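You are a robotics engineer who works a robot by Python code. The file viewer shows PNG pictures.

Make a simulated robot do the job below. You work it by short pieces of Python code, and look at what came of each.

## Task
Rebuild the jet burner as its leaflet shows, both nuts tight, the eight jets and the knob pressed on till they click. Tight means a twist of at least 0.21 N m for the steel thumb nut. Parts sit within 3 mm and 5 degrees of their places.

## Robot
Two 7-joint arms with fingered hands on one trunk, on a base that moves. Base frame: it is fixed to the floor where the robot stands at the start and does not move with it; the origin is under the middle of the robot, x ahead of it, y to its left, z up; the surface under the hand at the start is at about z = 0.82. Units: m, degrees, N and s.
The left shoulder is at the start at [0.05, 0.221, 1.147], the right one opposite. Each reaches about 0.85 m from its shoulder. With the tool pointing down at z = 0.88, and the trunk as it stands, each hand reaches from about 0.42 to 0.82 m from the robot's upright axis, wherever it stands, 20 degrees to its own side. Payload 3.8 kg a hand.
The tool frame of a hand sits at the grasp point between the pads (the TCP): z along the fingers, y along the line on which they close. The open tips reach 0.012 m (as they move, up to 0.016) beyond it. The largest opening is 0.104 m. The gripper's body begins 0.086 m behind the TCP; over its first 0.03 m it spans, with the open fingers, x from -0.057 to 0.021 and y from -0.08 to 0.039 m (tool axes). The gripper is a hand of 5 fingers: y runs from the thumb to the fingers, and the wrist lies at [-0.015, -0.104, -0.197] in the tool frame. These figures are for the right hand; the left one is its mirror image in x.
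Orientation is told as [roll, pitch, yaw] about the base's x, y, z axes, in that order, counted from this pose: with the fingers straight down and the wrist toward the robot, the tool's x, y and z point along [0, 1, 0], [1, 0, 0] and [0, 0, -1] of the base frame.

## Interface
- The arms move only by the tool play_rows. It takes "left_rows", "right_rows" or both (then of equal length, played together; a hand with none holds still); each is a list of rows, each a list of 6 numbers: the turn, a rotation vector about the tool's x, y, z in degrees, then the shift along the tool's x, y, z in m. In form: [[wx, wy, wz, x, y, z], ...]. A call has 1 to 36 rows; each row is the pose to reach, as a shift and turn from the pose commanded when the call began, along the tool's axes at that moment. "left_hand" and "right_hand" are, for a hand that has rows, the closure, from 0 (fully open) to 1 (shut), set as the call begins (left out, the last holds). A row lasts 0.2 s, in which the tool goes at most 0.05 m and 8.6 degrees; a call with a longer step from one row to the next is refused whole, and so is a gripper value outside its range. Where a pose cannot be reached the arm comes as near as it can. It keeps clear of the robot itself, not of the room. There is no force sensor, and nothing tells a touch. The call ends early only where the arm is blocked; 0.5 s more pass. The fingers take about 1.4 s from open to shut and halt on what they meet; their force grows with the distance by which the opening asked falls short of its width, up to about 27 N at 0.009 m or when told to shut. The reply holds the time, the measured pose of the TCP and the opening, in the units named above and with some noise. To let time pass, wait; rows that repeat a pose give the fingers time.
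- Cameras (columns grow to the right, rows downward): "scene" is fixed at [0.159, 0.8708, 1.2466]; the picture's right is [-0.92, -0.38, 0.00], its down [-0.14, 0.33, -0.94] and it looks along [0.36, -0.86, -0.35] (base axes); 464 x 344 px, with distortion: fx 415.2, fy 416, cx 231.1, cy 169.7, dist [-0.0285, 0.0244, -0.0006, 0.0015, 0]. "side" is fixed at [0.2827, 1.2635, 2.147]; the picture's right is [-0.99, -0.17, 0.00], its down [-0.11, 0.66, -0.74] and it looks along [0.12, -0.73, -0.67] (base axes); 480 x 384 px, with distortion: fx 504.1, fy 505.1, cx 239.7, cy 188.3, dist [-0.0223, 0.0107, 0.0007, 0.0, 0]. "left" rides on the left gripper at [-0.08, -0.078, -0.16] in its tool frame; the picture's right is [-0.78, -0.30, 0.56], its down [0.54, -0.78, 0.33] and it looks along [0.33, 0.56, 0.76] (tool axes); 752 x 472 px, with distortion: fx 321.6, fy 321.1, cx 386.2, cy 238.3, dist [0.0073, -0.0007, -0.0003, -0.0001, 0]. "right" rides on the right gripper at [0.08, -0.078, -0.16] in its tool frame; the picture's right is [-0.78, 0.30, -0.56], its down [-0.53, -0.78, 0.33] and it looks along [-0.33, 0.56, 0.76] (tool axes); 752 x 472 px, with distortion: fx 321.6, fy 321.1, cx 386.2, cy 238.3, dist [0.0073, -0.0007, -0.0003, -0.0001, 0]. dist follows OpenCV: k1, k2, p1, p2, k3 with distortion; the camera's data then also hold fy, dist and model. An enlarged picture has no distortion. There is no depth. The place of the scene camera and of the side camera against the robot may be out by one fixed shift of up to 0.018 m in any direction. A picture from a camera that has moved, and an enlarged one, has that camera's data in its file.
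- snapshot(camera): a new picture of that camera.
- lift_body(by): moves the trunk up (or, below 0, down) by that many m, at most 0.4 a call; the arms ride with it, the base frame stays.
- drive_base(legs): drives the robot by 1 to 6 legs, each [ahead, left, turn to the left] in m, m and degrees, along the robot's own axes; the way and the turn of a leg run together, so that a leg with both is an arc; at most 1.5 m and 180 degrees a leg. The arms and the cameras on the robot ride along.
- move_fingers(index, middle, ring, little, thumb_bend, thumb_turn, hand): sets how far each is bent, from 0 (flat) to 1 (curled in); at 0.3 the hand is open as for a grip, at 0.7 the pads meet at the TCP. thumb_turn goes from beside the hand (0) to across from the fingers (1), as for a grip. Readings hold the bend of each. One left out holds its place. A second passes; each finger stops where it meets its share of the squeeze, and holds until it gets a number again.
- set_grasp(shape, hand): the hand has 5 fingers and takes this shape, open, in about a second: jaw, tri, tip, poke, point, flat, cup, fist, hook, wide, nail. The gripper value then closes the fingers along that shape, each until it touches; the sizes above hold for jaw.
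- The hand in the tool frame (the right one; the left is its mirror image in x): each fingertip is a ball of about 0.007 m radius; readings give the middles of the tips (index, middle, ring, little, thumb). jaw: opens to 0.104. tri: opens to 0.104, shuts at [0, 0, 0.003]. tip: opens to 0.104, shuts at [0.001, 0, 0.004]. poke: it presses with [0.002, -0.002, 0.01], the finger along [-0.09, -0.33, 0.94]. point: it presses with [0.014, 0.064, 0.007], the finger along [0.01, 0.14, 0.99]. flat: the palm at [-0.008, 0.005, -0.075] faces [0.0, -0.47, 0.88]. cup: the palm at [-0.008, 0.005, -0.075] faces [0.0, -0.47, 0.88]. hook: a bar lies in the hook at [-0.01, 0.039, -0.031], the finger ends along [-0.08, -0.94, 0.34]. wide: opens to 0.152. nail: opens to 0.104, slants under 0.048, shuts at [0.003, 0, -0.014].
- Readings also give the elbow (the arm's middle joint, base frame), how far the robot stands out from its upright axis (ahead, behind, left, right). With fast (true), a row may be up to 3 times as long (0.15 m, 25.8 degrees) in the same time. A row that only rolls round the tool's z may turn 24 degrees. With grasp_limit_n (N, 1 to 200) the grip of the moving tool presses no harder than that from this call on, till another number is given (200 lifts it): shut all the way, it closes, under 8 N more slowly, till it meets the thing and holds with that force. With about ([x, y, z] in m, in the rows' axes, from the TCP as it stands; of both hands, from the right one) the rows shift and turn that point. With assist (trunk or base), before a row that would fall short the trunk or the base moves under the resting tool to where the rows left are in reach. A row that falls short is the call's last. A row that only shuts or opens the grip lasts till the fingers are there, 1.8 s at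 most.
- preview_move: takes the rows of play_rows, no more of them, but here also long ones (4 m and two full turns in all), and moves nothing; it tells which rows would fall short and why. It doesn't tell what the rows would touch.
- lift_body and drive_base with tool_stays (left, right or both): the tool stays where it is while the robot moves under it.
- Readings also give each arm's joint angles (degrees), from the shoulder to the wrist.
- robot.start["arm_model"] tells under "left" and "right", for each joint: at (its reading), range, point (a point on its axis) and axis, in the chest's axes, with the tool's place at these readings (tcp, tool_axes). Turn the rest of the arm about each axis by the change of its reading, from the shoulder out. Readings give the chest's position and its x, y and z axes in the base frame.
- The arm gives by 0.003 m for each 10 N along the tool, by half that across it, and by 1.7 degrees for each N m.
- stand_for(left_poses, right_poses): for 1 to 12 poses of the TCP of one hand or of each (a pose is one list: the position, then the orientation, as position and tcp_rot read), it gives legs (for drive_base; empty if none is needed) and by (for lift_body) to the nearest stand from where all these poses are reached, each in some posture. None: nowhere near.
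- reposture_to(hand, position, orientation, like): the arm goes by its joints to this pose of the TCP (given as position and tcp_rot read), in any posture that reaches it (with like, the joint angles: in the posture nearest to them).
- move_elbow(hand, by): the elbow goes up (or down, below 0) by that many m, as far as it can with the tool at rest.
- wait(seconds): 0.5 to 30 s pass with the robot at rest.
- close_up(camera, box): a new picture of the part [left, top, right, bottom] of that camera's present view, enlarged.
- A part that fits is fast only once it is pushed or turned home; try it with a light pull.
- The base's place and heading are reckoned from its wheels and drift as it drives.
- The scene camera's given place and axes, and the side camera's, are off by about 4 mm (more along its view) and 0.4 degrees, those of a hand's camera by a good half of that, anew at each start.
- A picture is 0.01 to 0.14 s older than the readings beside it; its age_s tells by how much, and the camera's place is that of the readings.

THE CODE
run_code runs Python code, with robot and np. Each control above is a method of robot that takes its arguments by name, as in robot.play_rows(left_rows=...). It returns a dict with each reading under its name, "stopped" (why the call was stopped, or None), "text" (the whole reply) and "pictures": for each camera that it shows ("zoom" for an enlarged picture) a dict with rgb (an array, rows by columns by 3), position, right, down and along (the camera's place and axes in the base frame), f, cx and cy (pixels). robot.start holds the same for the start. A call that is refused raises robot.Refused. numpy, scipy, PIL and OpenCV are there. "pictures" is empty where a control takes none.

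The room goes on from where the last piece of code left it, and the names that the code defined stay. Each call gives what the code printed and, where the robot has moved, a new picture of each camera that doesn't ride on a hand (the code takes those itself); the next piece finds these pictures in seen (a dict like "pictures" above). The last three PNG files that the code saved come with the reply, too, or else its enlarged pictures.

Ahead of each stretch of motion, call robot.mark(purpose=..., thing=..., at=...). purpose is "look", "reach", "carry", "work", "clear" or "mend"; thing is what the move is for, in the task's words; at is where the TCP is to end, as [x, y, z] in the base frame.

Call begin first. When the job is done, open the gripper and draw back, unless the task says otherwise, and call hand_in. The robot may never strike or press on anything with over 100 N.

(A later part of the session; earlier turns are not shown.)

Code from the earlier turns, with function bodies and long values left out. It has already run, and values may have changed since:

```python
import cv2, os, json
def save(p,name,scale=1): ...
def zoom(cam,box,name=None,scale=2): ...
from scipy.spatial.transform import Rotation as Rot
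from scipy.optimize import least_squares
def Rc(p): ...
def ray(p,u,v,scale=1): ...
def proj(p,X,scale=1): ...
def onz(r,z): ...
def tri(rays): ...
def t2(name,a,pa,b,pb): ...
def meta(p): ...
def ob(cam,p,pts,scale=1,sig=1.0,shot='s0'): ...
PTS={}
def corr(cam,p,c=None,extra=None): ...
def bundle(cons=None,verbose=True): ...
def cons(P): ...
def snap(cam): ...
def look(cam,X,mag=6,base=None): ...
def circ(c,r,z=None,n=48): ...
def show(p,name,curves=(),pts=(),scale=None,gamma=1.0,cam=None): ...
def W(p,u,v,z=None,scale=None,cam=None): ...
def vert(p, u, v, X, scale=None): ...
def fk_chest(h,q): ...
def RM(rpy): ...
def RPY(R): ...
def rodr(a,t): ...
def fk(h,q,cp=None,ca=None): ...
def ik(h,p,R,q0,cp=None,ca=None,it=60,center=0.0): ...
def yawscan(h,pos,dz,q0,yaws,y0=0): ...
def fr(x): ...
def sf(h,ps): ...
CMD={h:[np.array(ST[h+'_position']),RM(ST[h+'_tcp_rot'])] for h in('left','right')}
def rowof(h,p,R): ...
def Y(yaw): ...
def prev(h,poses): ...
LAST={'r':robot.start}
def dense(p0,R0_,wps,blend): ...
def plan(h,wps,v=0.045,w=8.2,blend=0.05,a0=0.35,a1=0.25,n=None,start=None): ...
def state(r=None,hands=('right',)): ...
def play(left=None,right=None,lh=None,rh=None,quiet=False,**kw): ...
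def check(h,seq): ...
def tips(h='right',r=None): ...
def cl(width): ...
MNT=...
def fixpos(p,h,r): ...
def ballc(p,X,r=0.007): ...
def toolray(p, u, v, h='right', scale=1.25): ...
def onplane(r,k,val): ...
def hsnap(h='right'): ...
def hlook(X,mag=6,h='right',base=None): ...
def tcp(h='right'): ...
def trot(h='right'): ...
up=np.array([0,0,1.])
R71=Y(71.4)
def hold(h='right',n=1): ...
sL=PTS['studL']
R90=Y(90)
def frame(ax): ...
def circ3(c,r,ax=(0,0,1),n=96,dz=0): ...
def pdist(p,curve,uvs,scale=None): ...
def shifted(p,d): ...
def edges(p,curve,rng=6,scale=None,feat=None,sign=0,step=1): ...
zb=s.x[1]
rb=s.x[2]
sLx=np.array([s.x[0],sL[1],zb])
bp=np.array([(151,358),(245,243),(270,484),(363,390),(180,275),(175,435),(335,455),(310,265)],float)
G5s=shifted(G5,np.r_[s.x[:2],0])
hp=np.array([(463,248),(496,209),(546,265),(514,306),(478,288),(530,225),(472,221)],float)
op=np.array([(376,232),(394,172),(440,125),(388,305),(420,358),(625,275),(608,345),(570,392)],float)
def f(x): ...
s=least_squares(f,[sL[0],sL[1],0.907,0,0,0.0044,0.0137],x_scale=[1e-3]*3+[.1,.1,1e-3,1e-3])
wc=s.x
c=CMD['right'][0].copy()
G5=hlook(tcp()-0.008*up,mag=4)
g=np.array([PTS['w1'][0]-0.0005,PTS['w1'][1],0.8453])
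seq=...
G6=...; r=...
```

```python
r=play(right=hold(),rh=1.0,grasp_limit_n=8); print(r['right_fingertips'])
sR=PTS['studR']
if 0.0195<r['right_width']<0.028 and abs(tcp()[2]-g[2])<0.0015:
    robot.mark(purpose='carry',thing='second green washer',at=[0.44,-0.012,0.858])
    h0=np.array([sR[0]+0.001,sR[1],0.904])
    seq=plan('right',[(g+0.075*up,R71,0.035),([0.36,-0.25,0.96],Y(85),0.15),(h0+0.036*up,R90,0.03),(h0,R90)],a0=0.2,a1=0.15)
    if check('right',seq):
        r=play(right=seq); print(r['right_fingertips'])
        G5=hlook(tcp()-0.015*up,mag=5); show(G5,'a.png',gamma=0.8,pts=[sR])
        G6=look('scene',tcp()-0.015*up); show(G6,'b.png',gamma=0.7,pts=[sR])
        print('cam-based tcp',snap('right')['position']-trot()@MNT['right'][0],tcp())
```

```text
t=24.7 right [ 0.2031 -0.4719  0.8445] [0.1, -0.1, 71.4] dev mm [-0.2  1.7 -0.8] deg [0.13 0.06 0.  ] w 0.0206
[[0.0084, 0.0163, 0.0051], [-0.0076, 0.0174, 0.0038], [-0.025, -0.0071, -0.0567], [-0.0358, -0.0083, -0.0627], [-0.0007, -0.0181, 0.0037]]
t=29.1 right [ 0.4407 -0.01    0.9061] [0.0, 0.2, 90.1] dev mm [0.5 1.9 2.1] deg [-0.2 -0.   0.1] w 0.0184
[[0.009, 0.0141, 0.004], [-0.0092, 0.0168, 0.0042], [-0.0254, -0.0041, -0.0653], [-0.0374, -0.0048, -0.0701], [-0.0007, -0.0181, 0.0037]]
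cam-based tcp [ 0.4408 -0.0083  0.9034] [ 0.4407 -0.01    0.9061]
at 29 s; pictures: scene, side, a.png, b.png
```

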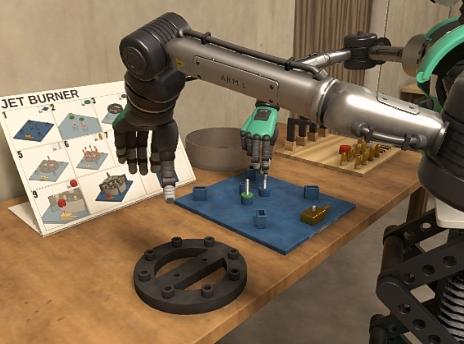

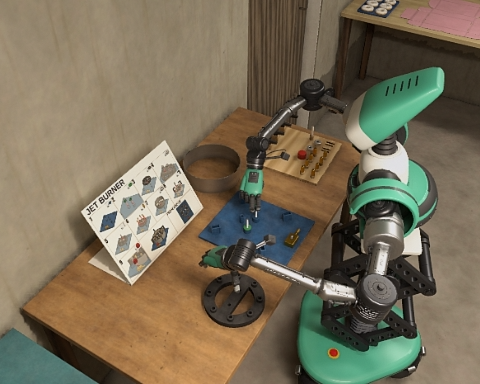

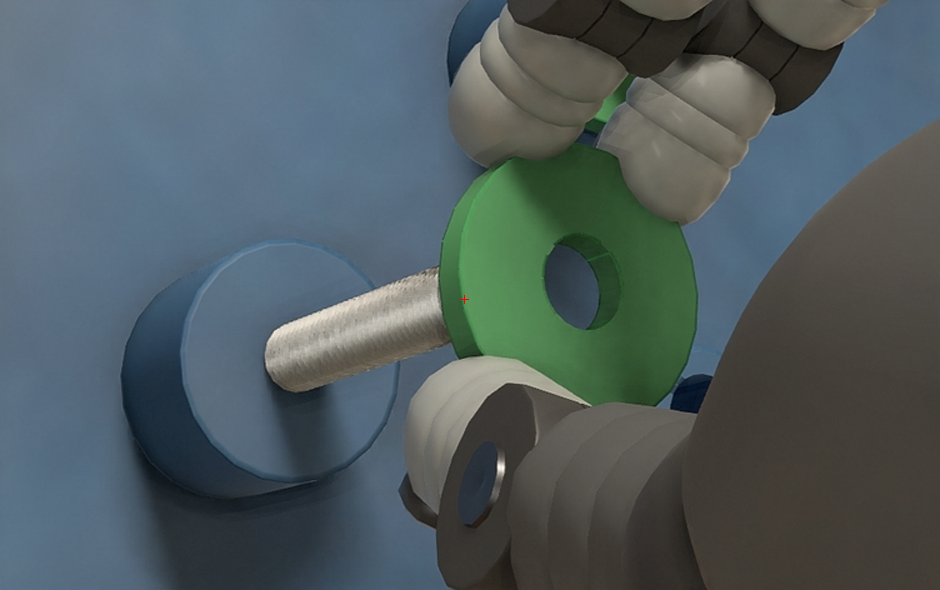

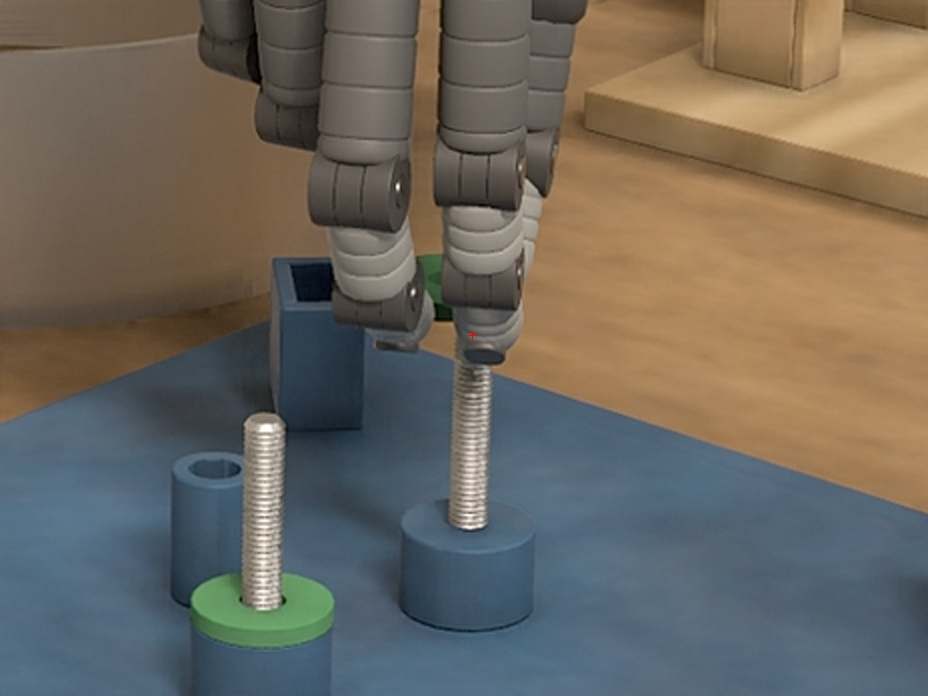

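```python
s=least_squares(lambda x:pdist(G6,circ3([x[0],sR[1],x[1]],x[2]),np.array([(401,528),(537,530),(468,556),(425,549),(512,550),(425,507),(515,508)],float)),[sR[0],zb,0.014],x_scale=1e-3); print('boss',s.x,s.fun); sRx=np.array([s.x[0],sR[1],s.x[1]])
bp=edges(G5,circ3(sRx,0.014),rng=20)
bp=np.array([(183,355),(285,240),(305,480),(399,385),(215,270),(208,432),(368,450),(350,265)],float)
s=least_squares(lambda x:pdist(shifted(G5,np.r_[x[:2],0]),circ3(sRx,x[2]),bp),[0,0,0.014],x_scale=1e-3); print('shift',s.x,s.fun); G5s=shifted(G5,np.r_[s.x[:2],0])
hp=np.array([(544,272),(576,232),(622,289),(591,330),(556,312),(607,248),(552,245)],float)
op=np.array([(459,258),(474,200),(505,162),(472,332),(697,300),(682,228),(681,372),(660,404)],float)
def f(x):
    ax=[x[3],x[4],1]; c=x[:3]
    return np.r_[pdist(G5s,circ3(c,x[5],ax),hp),pdist(G5s,circ3(c,x[6],ax),op),pdist(G6,circ3(c,x[6],ax),np.array([(432,254)],float)),pdist(G6,circ3(c,x[6],ax,dz=-0.004),np.array([(445,319)],float)),(x[6]-0.0139)/0.0001]
s=least_squares(f,[sR[0]+0.003,sR[1],0.907,0,0,0.0047,0.0139],x_scale=[1e-3]*3+[.1,.1,1e-3,1e-3]); print('washer',s.x,np.round(s.fun,1)); wc=s.x
print('washer - stud',(wc[:2]-sRx[:2])*1000,'tilt',np.degrees(wc[3:5]))
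cv=[circ3(wc[:3],wc[5],[*wc[3:5],1]),circ3(wc[:3],wc[6],[*wc[3:5],1]),circ3(sRx,rb),circ3(sRx,0.004),circ3(sRx,0.004,dz=0.041)]
show(G5s,'a.png',curves=cv,gamma=0.8); show(G6,'b.png',curves=cv,gamma=0.7)
G7=look('side',tcp()-0.015*up); show(G7,'c.png',gamma=0.7,curves=cv[1:3])
```

```text
boss [0.4386 0.8516 0.014 ] [-0.4274 -0.555   0.6352  1.2157 -0.7666 -0.6761  1.7168]
shift [-0.0019 -0.0014  0.0138] [ 0.1476  0.3034 -0.5191  1.0997  1.7494 -1.3827  1.1238 -2.5697]
washer [ 0.4429 -0.0109  0.9062  0.0205  0.008   0.0047  0.014 ] [-0.9  1.2 -0.4  0.3 -0.7 -0.6  0.9  0.9  0.3 -0.9 -0.2 -0.6  0.3 -0.5  1.8 -0.7 -0.4  1. ]
washer - stud [4.3022 1.0124] tilt [1.1745 0.4595]
at 29 s; pictures: a.png, b.png, c.png
```

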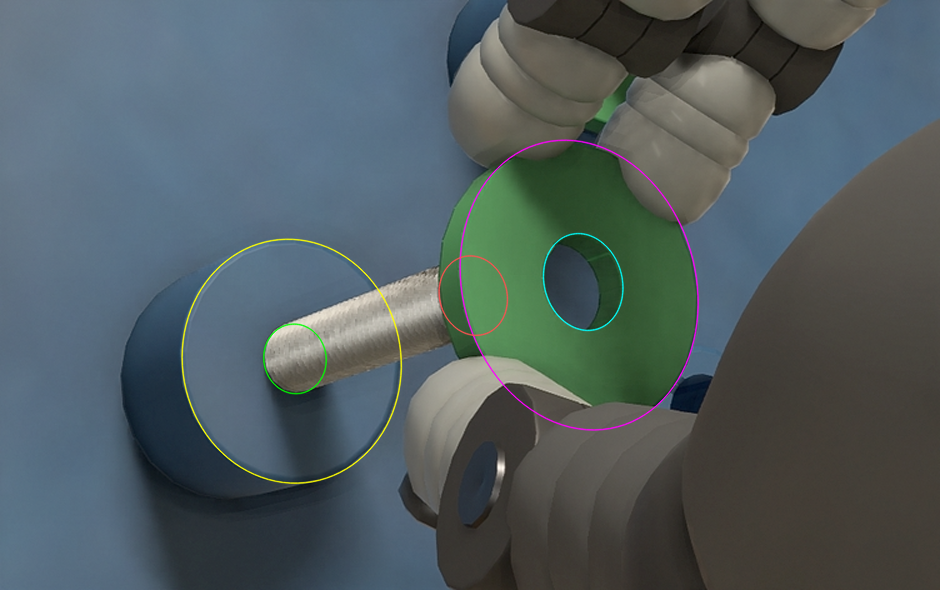

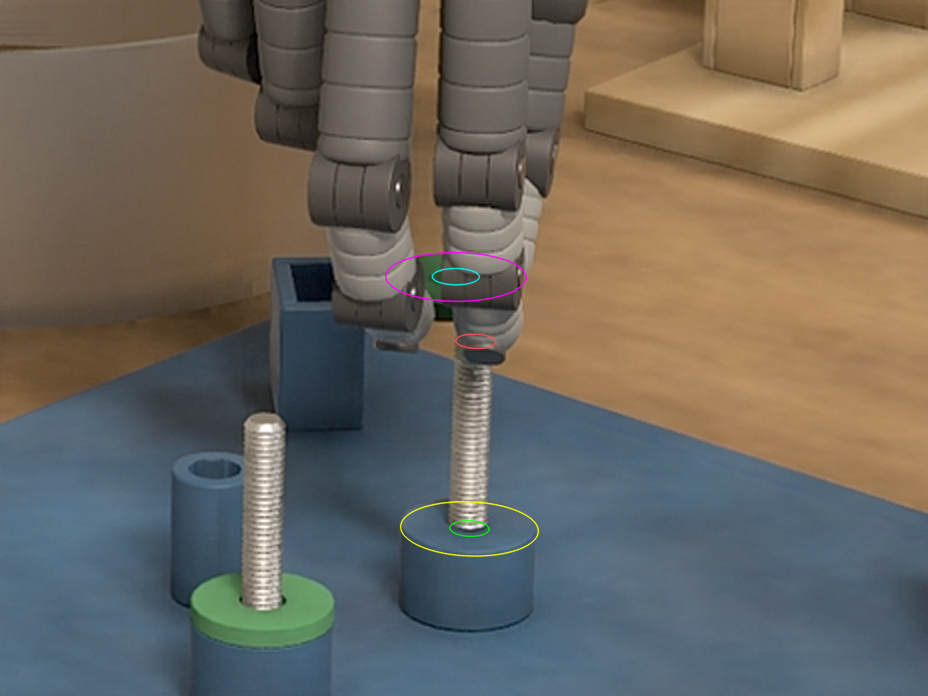

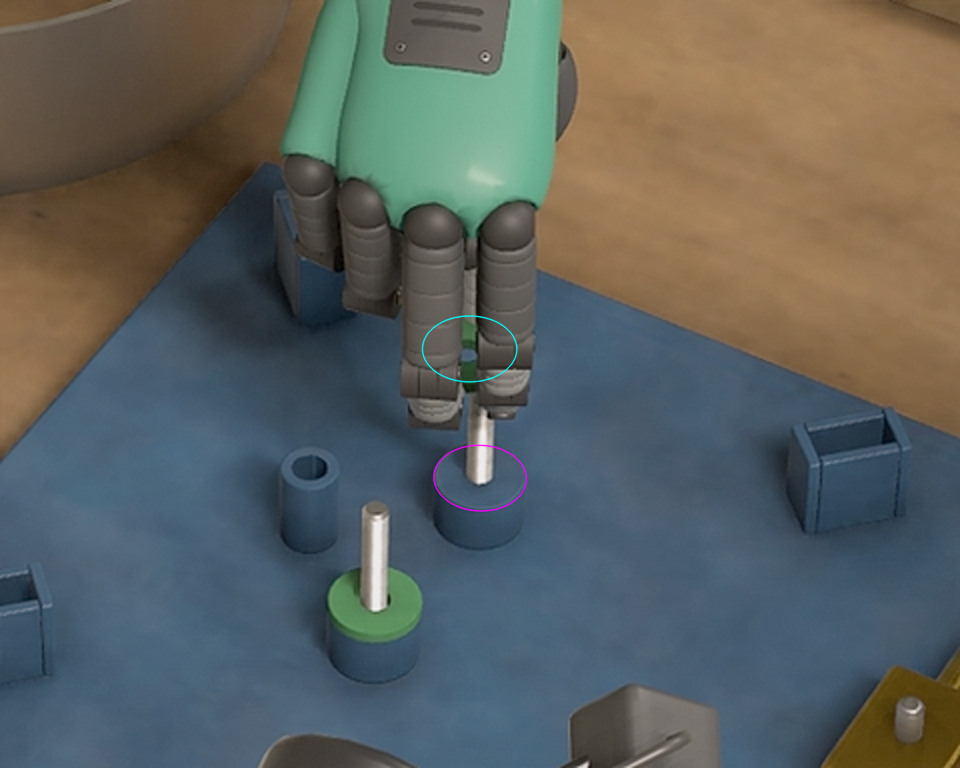

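```python
c=CMD['right'][0]+np.array([-0.0041,-0.0007,0])
seq=plan('right',[(c-0.003*up,R90,0.002),(c-0.018*up,R90)],v=0.005,a0=0.7,a1=0.7)
r=play(right=seq); print(r['right_fingertips'])
G5=hlook(tcp()-0.008*up,mag=5); show(G5,'a.png',gamma=0.8,pts=[sR])
```

```text
t=30.3 right [ 0.4351 -0.0114  0.8864] [0.0, 0.1, 90.1] dev mm [-1.   1.2  0.4] deg [-0.1 -0.   0.1] w 0.0184
[[0.009, 0.0141, 0.004], [-0.0092, 0.0168, 0.0042], [-0.0254, -0.0041, -0.0653], [-0.0374, -0.0048, -0.0701], [-0.0007, -0.0181, 0.0037]]
at 30 s; pictures: scene, side, a.png
```

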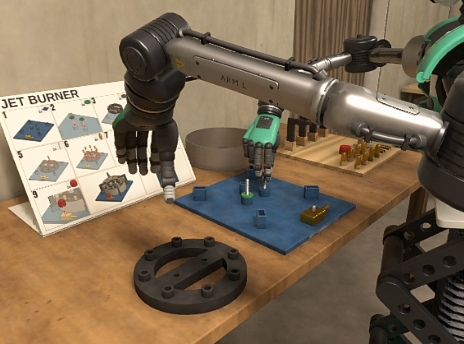

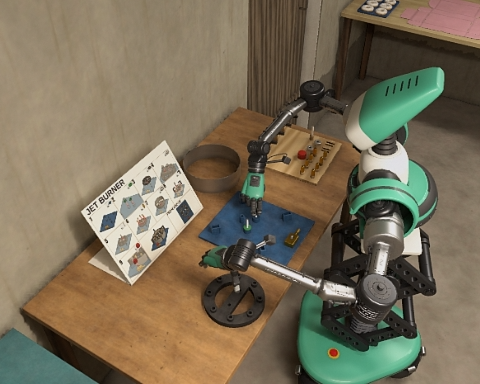

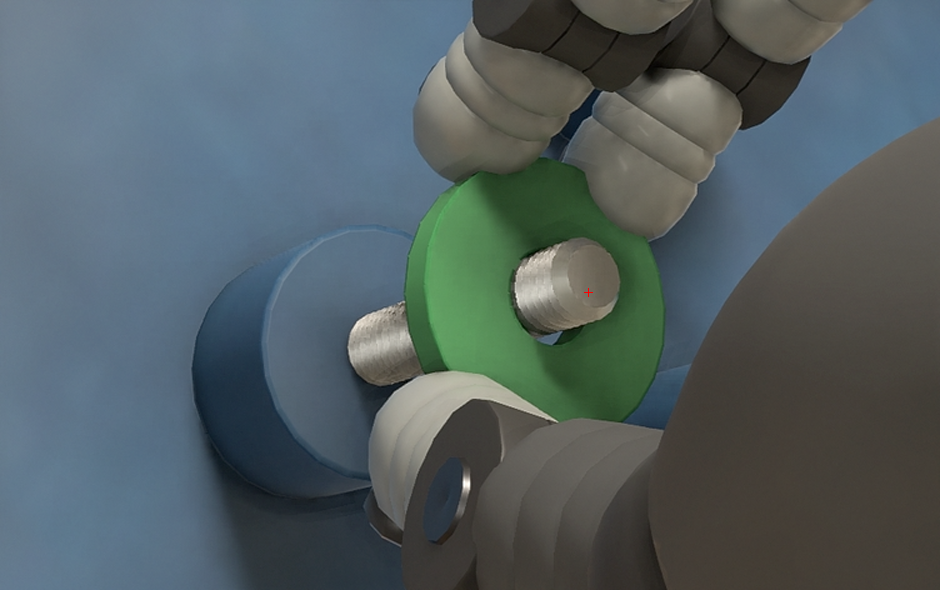

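```python
c=CMD['right'][0].copy(); c[2]=0.858
r=play(right=plan('right',[(c,R90)],v=0.012,a0=0.6,a1=0.4))
RC=np.mean([PTS['rs%d'%i] for i in range(8)],0)
angs=np.array([np.degrees(np.arctan2(*(PTS['rs%d'%i]-RC)[[1,0]])) for i in range(8)])
bar=np.mean((angs-(-88.5+45*np.arange(8))+180)%360-180)+(-88.5)+22.5+135
print('ring centre',RC,'bar dir',bar,'radius',np.mean([np.linalg.norm(PTS['rs%d'%i]-RC) for i in range(8)]))
gl=np.array([RC[0],RC[1],0.8365]); RL=Y(bar-90)
robot.mark(purpose='clear',thing='second green washer',at=[float(c[0]),float(c[1]),0.94])
n1=PTS['n1']; R35=Y(35)
sr=hold(n=2)+plan('right',[([c[0],c[1],0.94],R90,0.025),([0.36,-0.25,0.96],Y(80),0.12),([n1[0],n1[1],0.93],R35)],a0=0.25,a1=0.25)
sl=plan('left',[(gl+0.09*up,RL,0.05),(gl+0.03*up,RL)],v=0.03,n=len(sr))
print(check('right',sr),check('left',sl),len(sr))
```

```text
t=31.5 right [ 0.4353 -0.0122  0.8605] [0.0, 0.1, 90.0] dev mm [-0.8  0.4  2.5] deg [-0.1  0.   0. ] w 0.0183
ring centre [0.4556 0.3424 0.8545] bar dir 69.05471221038434 radius 0.07985759883181008
True True 18
at 31 s; pictures: scene, side
```

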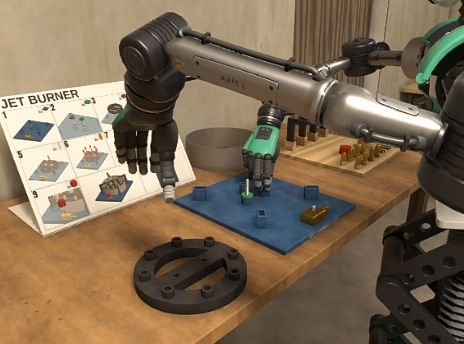

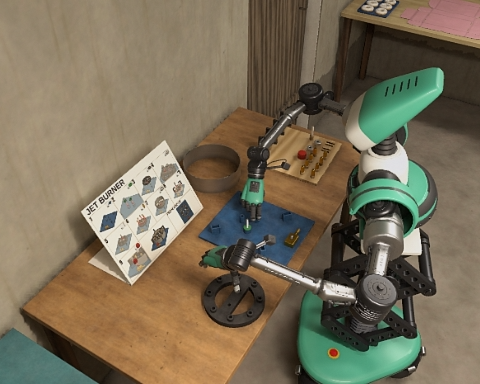

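```python
G5=hlook(tcp()-0.008*up,mag=4); show(G5,'c.png',gamma=0.8,pts=[sR])
robot.mark(purpose='reach',thing='burner ring',at=list(map(float,gl)))
r=robot.set_grasp(shape='tri',hand='left'); LAST['r']=r; state(r)
r=play(left=sl,right=sr,rh=cl(0.040),lh=cl(0.052)); print(r['left_fingertips'])
K1=hlook(np.array([RC[0],RC[1],0.845]),mag=1.6,h='left'); show(K1,'a.png',gamma=0.7,pts=[PTS['rs%d'%i] for i in range(8)]+[PTS['rh1'],PTS['rh2']])
G6=look('scene',(sL+sR)/2-0.02*up); show(G6,'b.png',gamma=0.7)
```

```text
t=32.4 right [ 0.4353 -0.0124  0.8604] [0.0, 0.1, 90.1] dev mm [-0.8  0.2  2.4] deg [-0.1 -0.   0.1] w 0.0184
t=36.5 left [0.4551 0.3442 0.8649] [-0.3, -0.1, -21.0] dev mm [-0.5  1.8 -1.6] deg [-0.32  0.01 -0.05] w 0.0516
t=36.5 right [ 0.2729 -0.4639  0.931 ] [-0.1, 0.0, 35.3] dev mm [ 1.  -0.2  1. ] deg [-0.08 -0.06  0.3 ] w 0.0384
[[-0.0088, 0.0323, 0.0042], [0.0089, 0.0324, 0.0042], [0.0252, -0.0076, -0.055], [0.0369, -0.0089, -0.0608], [-0.0004, -0.0335, 0.0034]]
at 36 s; pictures: scene, side, c.png, a.png, b.png
```

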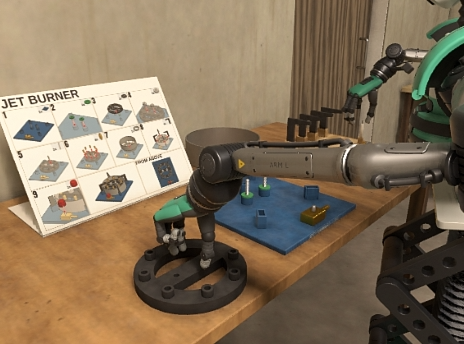

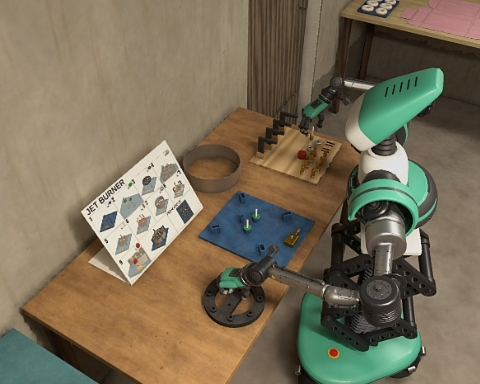

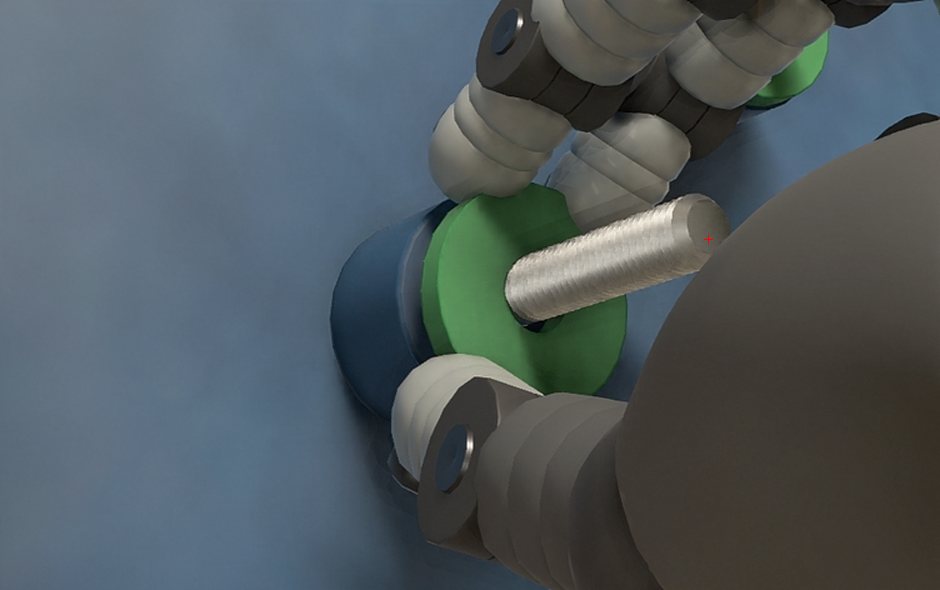

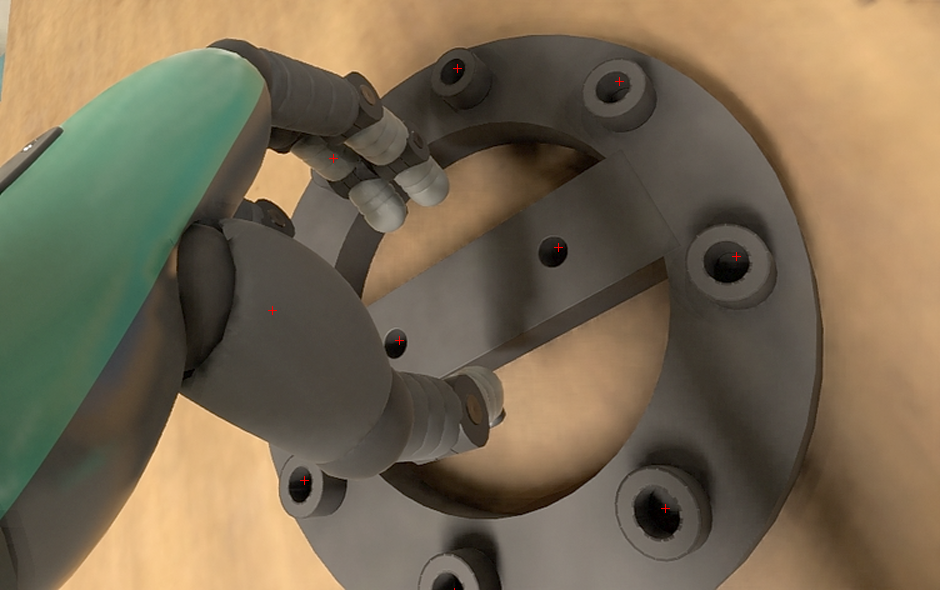

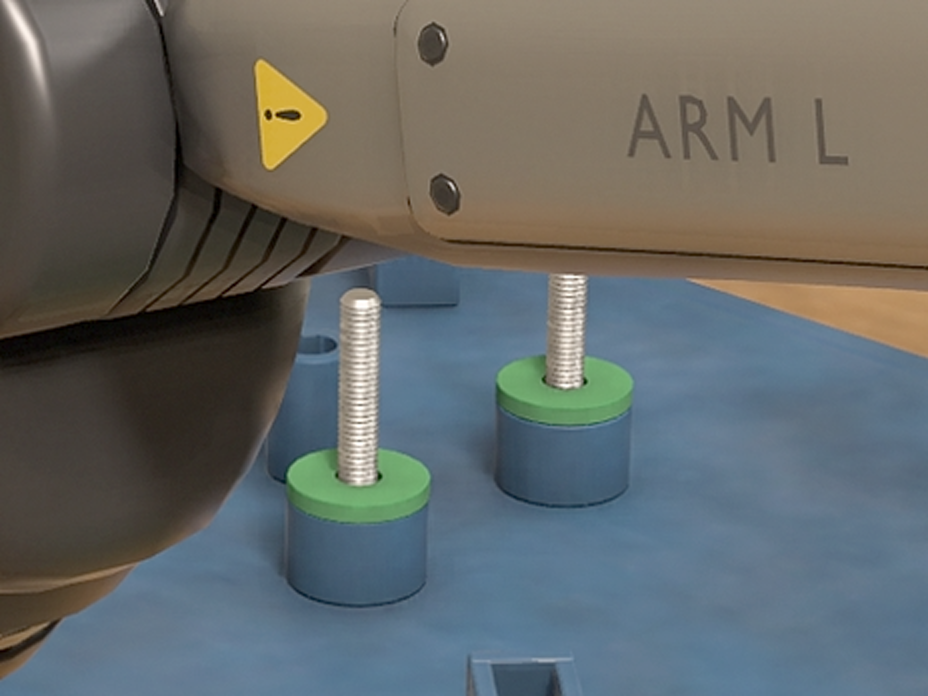

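```python
def register(p,pairs,scale=None,dof=2):
    cam=p['cam']
    if scale is None: scale=2 if cam in('scene','side') else 1.25
    X=np.array([a for a,b in pairs]); U=np.array([b for a,b in pairs],float)
    def mk(x): return shifted(p,np.r_[x[:2],x[2] if dof==3 else 0])
    s=least_squares(lambda x:(proj(corr(cam,mk(x)),X,scale)-U).ravel(),np.zeros(dof),x_scale=1e-3)
    print('  register shift mm',np.round(s.x*1000,2),'res px',np.round(np.abs(s.fun).max(),1))
    return mk(s.x),np.r_[s.x[:2],s.x[2] if dof==3 else 0]
prs=[(PTS['rs0'],(612,87)),(PTS['rs1'],(455,72)),(PTS['rs7'],(728,263)),(PTS['rs6'],(657,513)),(PTS['rs4'],(300,485)),(PTS['rh1'],(553,252)),(PTS['rh2'],(396,344))]
_,d3=register(K1,prs,dof=3); _,d=register(K1,prs)
true=tcp('left')+d; print('true tcp',true,'cmd',CMD['left'][0])
off=true-CMD['left'][0]
gl2=gl-np.array([off[0],off[1],0])*0.7
r=play(left=plan('left',[(gl2,RL)],v=0.012,a0=0.6,a1=0.3))
K2=look('scene',gl2,mag=5); show(K2,'a.png',gamma=0.6,pts=tips('left')[[0,1,4]])
```

```text
register shift mm [-0.54 -2.28  0.55] res px 2.0
  register shift mm [-0.35 -2.2 ] res px 2.3
true tcp [0.4548 0.342  0.8649] cmd [0.4556 0.3424 0.8665]
t=37.9 left [0.456  0.3436 0.8354] [-0.3, -0.1, -21.0] dev mm [-0.1  0.8 -1.1] deg [-0.32  0.01 -0.05] w 0.0516
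at 38 s; pictures: scene, side, a.png
```

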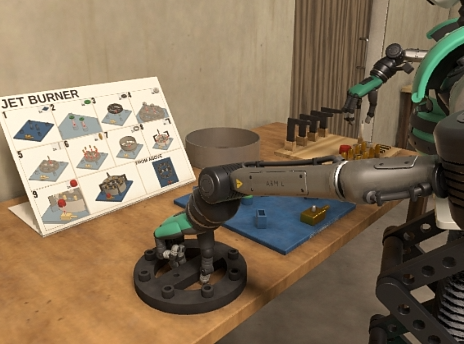

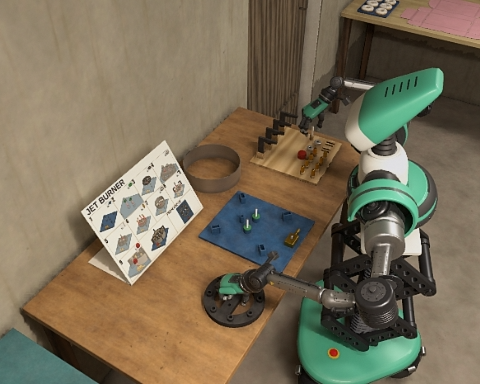

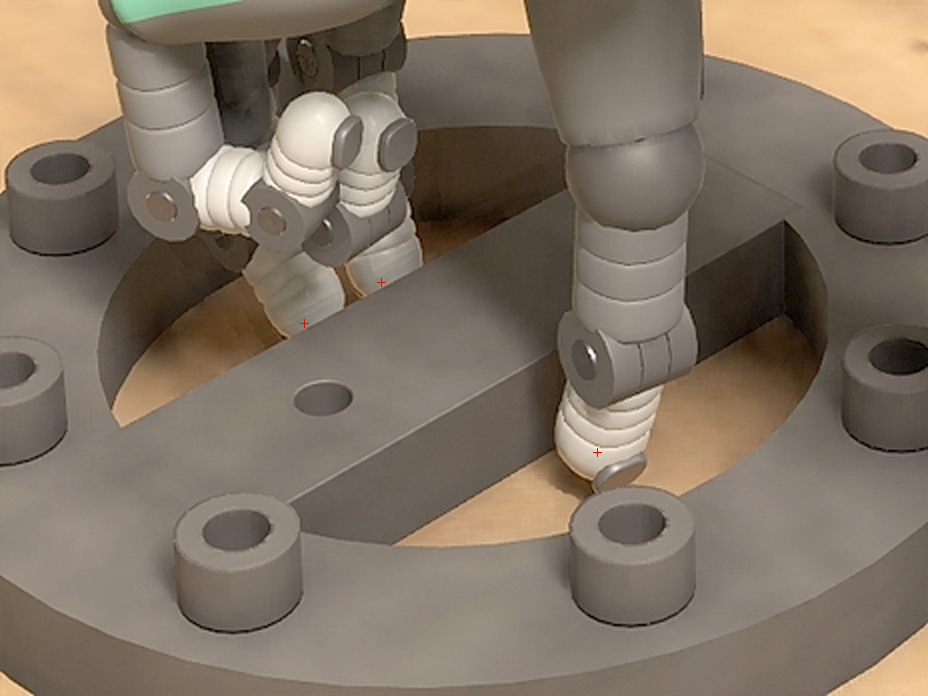

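```python
r=play(left=hold('left'),lh=1.0,grasp_limit_n=200); print(r['left_fingertips'])
robot.mark(purpose='carry',thing='burner ring',at=[0.4506,0.018,0.871])
r=play(left=plan('left',[(gl2+0.03*up,RL)],v=0.012,a0=0.3,a1=0.5)); print(r['left_fingertips'])
K2=look('scene',gl2+0.02*up,mag=3); show(K2,'a.png',gamma=0.6,pts=[PTS['rs%d'%i]+0.03*up for i in range(8)])
```

```text
t=39.2 left [0.4561 0.3435 0.8352] [-0.3, -0.1, -21.0] dev mm [-0.   0.7 -1.3] deg [-0.32  0.01 -0.05] w 0.0292
[[-0.0085, 0.0216, 0.0039], [0.0088, 0.0213, 0.004], [0.0253, -0.0065, -0.0568], [0.0367, -0.0078, -0.0634], [0.0001, -0.0234, 0.0033]]
t=41.3 left [0.4555 0.3424 0.867 ] [-0.4, -0.2, -21.2] dev mm [-0.6 -0.4  0.5] deg [-0.45 -0.04 -0.26] w 0.0236
[[-0.0096, 0.0209, 0.0035], [0.0088, 0.0213, 0.004], [0.0258, -0.0051, -0.0645], [0.0368, -0.0067, -0.0709], [0.0001, -0.0234, 0.0033]]
at 41 s; pictures: scene, side, a.png
```

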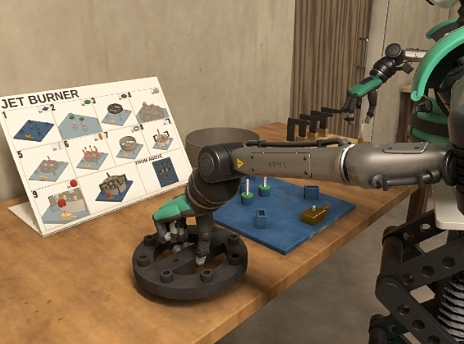

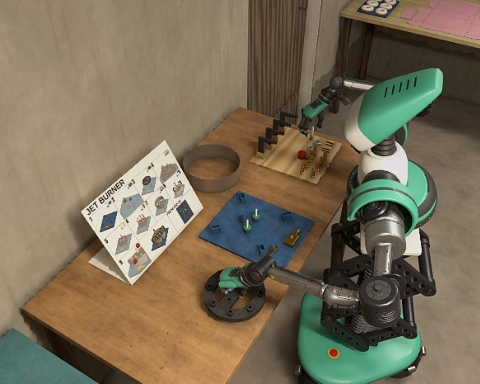

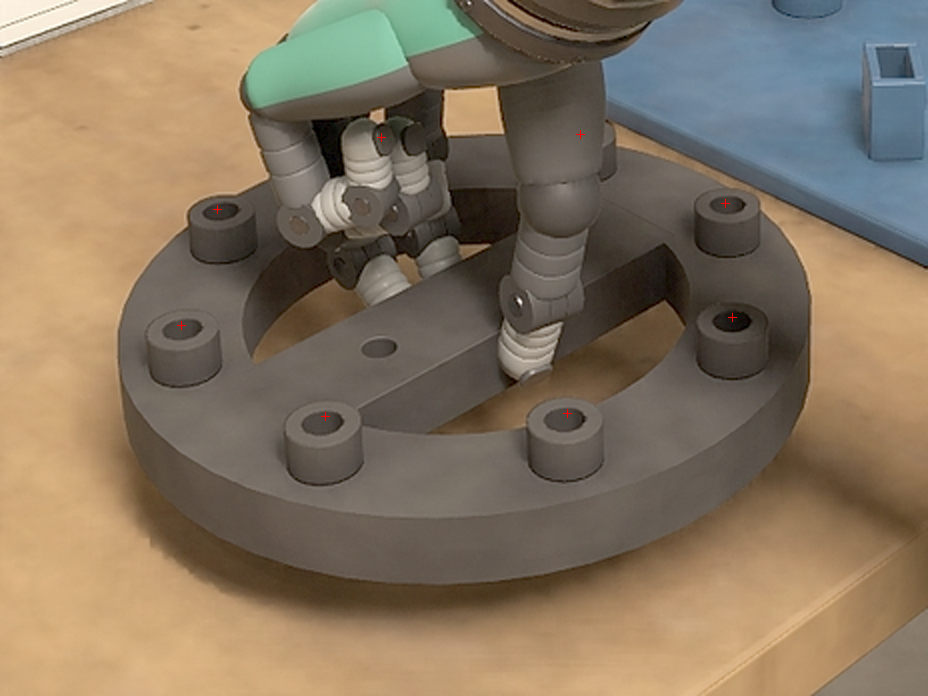

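```python
C0=(sLx+sRx)/2; print(C0, np.degrees(np.arctan2(*(sLx-sRx)[[1,0]])), np.linalg.norm(sLx-sRx))
h0=np.array([C0[0],C0[1],0.916])
seq=plan('left',[([gl2[0],0.30,0.94],RL,0.05),(h0+[0,0.0,0.024],RL,0.02),(h0,RL)],v=0.035,a0=0.25,a1=0.15)
if check('left',seq):
    r=play(left=seq); print(r['left_fingertips'])
    K1=hlook(h0+[0,0,0.005],mag=1.45,h='left'); show(K1,'a.png',gamma=0.7,pts=[sL,sR])
    K2=look('scene',h0-0.01*up,mag=4); show(K2,'b.png',gamma=0.6,pts=[sL,sR])
    K3=look('side',h0,mag=6); show(K3,'c.png',gamma=0.6,pts=[sL,sR])
```

```text
[0.4503 0.0178 0.8517] 68.64527869771648 0.06382406089400072
t=45.6 left [0.449  0.0183 0.9166] [-0.3, 0.0, -21.1] dev mm [-1.3  0.5  0.6] deg [-0.28  0.11 -0.15] w 0.0232
[[-0.009, 0.021, 0.0038], [0.0088, 0.0213, 0.004], [0.0246, -0.0039, -0.0658], [0.0368, -0.0067, -0.0709], [-0.0013, -0.0239, 0.0033]]
at 46 s; pictures: scene, side, a.png, b.png, c.png
```

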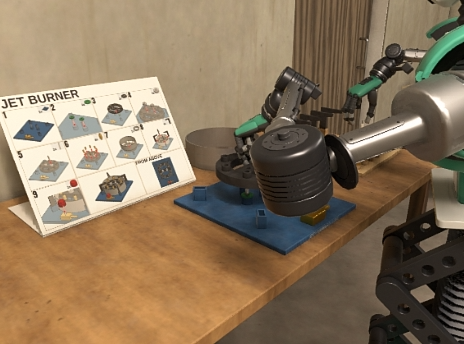

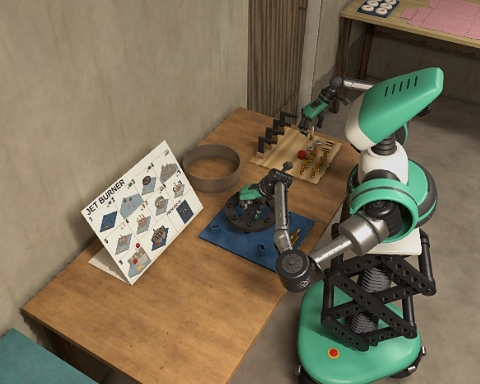

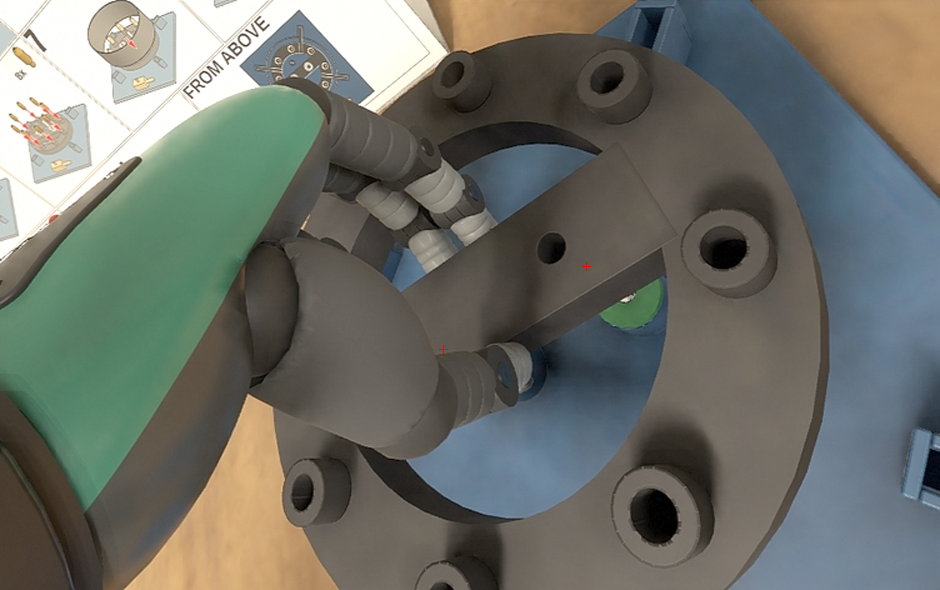

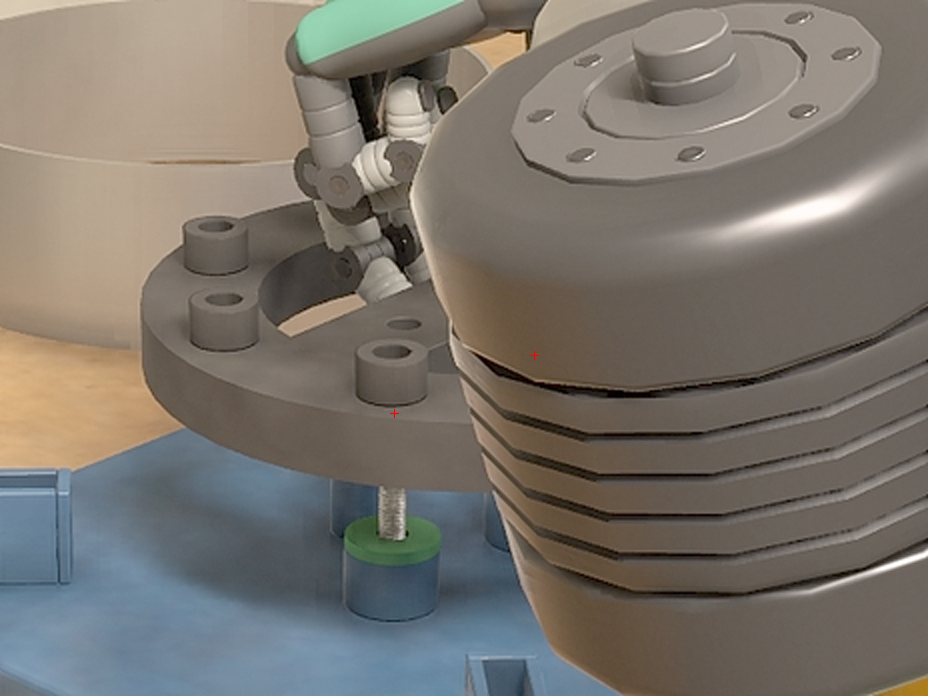

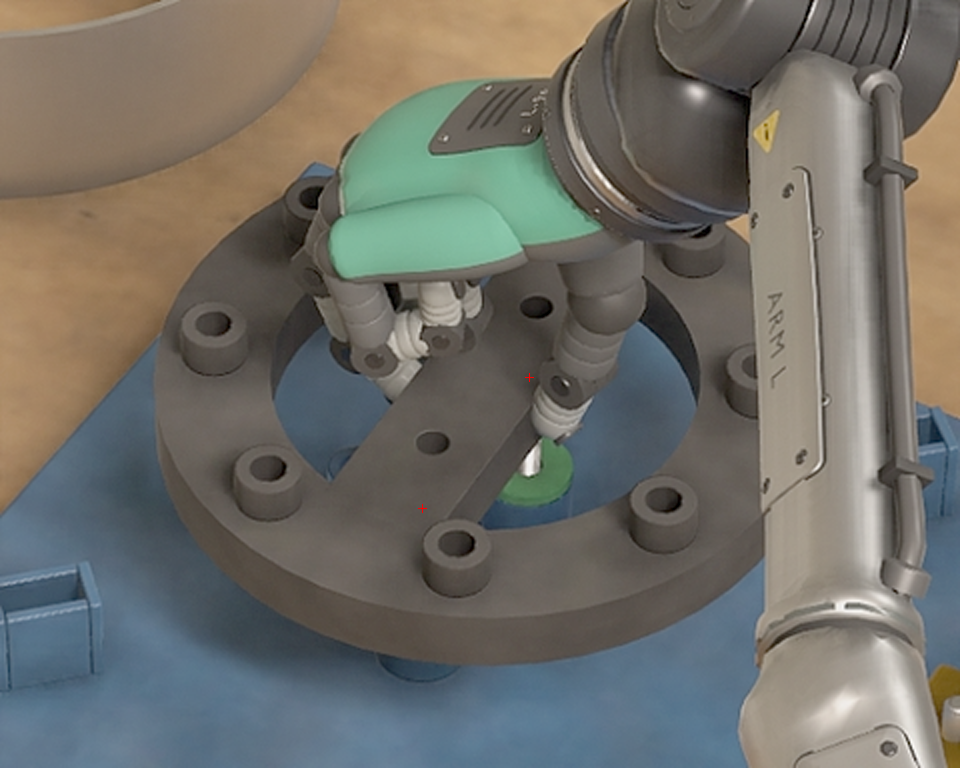

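```python
def ringpts(x):
    # x: centre of the top face (3), bar direction (deg), tilt rotvec x,y (deg)
    Rr=Rot.from_rotvec(np.radians([x[4],x[5],0])).as_matrix()@Rot.from_euler('z',x[3],degrees=True).as_matrix()
    d={}
    for i in range(8):
        a=np.radians(-157.5+45*i); d['rs%d'%i]=x[:3]+Rr@np.array([0.0799*np.cos(a),0.0799*np.sin(a),0.012])
    d['rh1']=x[:3]+Rr@np.array([-0.032,0,0]); d['rh2']=x[:3]+Rr@np.array([0.032,0,0]); return d
K4=hlook(np.array([0.45,0.02,0.89]),mag=4.5,h='right')
picks=[(K2,2,dict(rs2=(215,226),rs3=(223,299),rs4=(392,352),rh2=(404,323))),(K3,2,dict(rs2=(213,324),rs3=(267,467),rs4=(457,544),rs5=(663,498),rh1=(536,307),rh2=(432,442))),
       (K1,1.25,dict(rs0=(607,77),rs1=(453,73),rs7=(724,248),rs6=(655,517),rs4=(300,492),rh1=(552,248)))]
def f(x):
    d=ringpts(x[:6]); res=[]
    for p,sc,pk in picks:
        q=shifted(p,x[6:9]) if p['cam']=='left' else p
        for n,uv in pk.items(): res+=list(proj(corr(p['cam'],q),d[n],sc)[0]-uv)
    return np.r_[res,x[6:9]/0.002]
s=least_squares(f,np.r_[0.45,0.018,0.922,69,0,0,0,0,0],x_scale=[1e-3]*3+[1]*3+[1e-3]*3); print(s.x,np.round(s.fun,1)); xr=s.x[:6]
d=ringpts(xr); print('holes-studs',(d['rh2']-sLx)[:2]*1000,(d['rh1']-sRx)[:2]*1000, (d['rh2']-sL)[:2]*1000,(d['rh1']-sR)[:2]*1000)
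cv=[circ3(sRx+0.004*up,0.014),circ3(sLx+0.004*up,0.014),circ3(sRx+0.004*up,0.004),circ3(sLx+0.004*up,0.004)]
K5=shifted(hlook(sRx,mag=5,h='left'),s.x[6:9]); show(K5,'a.png',curves=cv,gamma=0.7)
show(K4,'b.png',curves=cv,pts=list(d.values())+[sL,sR],gamma=0.6)
show(K3,'c.png',curves=cv,pts=list(d.values()),gamma=0.6)
```

```text
[ 0.4486  0.0177  0.9221 70.2325 -0.7732  0.578   0.0005 -0.0007 -0.0003] [ 0.3  0.5  0.3 -0.  -0.9 -0.9 -0.4  0.6 -0.1 -0.7  0.6  0.6 -0.8 -1.1  0.5  1.2  0.4 -0.3  0.3  0.2  0.4 -0.1 -0.6  0.6  0.4 -0.7 -0.4 -0.1  0.7  0.7 -0.6
 -0.1  0.3 -0.4 -0.1]
holes-studs [-2.4957  0.2629] [-0.8947 -0.5171] [-2.6409  0.2629] [-1.5113 -0.5171]
at 46 s; pictures: a.png, b.png, c.png
```

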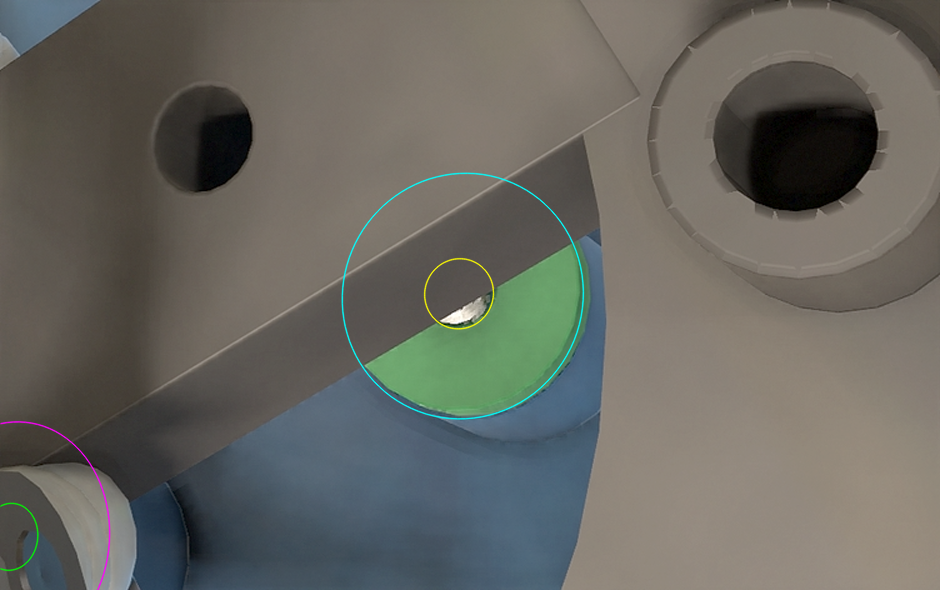

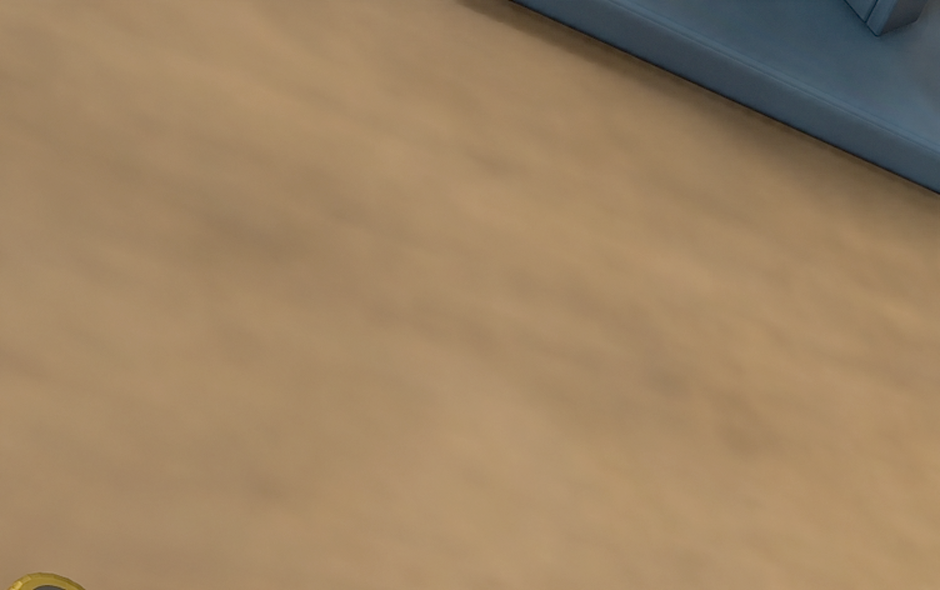

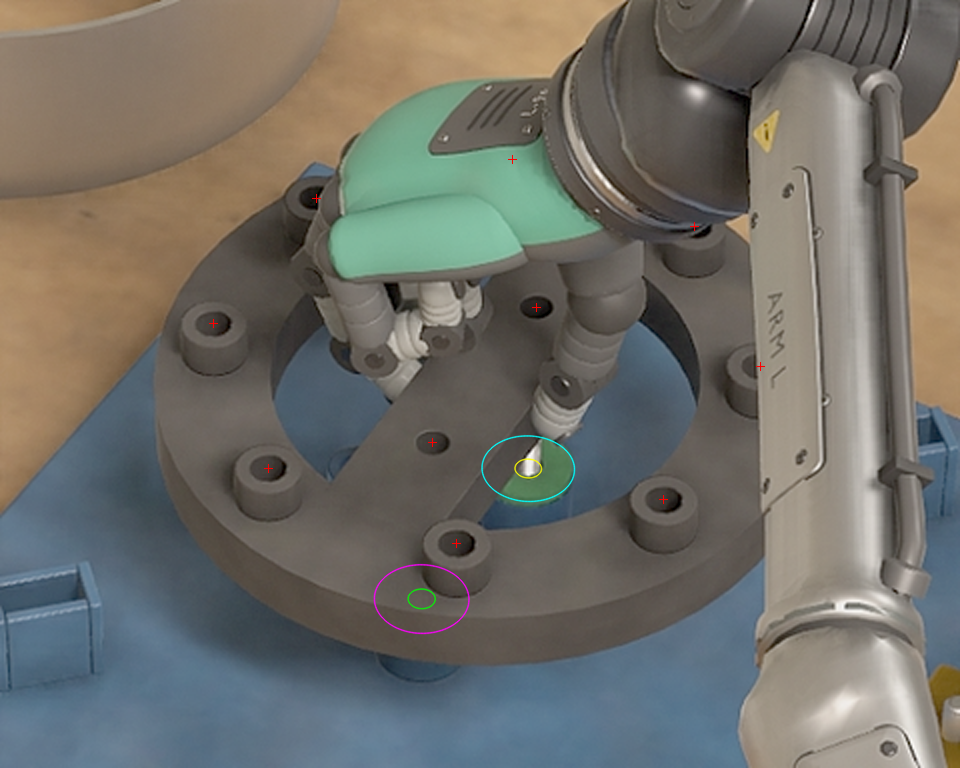

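```python
RL2=Rot.from_rotvec(np.radians([0.7,-0.5,-1.2])).as_matrix()@RL
c=CMD['left'][0]+np.array([0.0018,0.0001,0])
r=play(left=plan('left',[(c-0.003*up,RL2,0.002),(c-0.015*up,RL2)],v=0.004,a0=0.7,a1=0.7)); print(r['left_fingertips'])
def drawring(xr,names=('b.png','c.png')):
    d=ringpts(xr); X=xr[:3]
    a=look('scene',X-0.015*up,mag=4); show(a,names[0],gamma=0.6,pts=list(d.values()))
    b=look('side',X-0.01*up,mag=6); show(b,names[1],gamma=0.6,pts=list(d.values())); return a,b
K2,K3=drawring(np.r_[0.4506,0.0178,0.9221-0.015,69,0,0])
K5=hlook(np.array([sR[0],sR[1],0.9]),mag=5,h='left'); show(K5,'a.png',gamma=0.6)
```

```text
t=46.9 left [0.4532 0.0196 0.901 ] [0.7, -0.3, -22.0] dev mm [1.1 1.7 0. ] deg [-0.16 -0.03  0.15] w 0.0223
[[-0.009, 0.021, 0.0038], [0.0081, 0.0212, 0.0037], [0.0246, -0.0039, -0.0658], [0.0368, -0.0067, -0.0709], [-0.0013, -0.0239, 0.0033]]
at 47 s; pictures: scene, side, b.png, c.png, a.png
```

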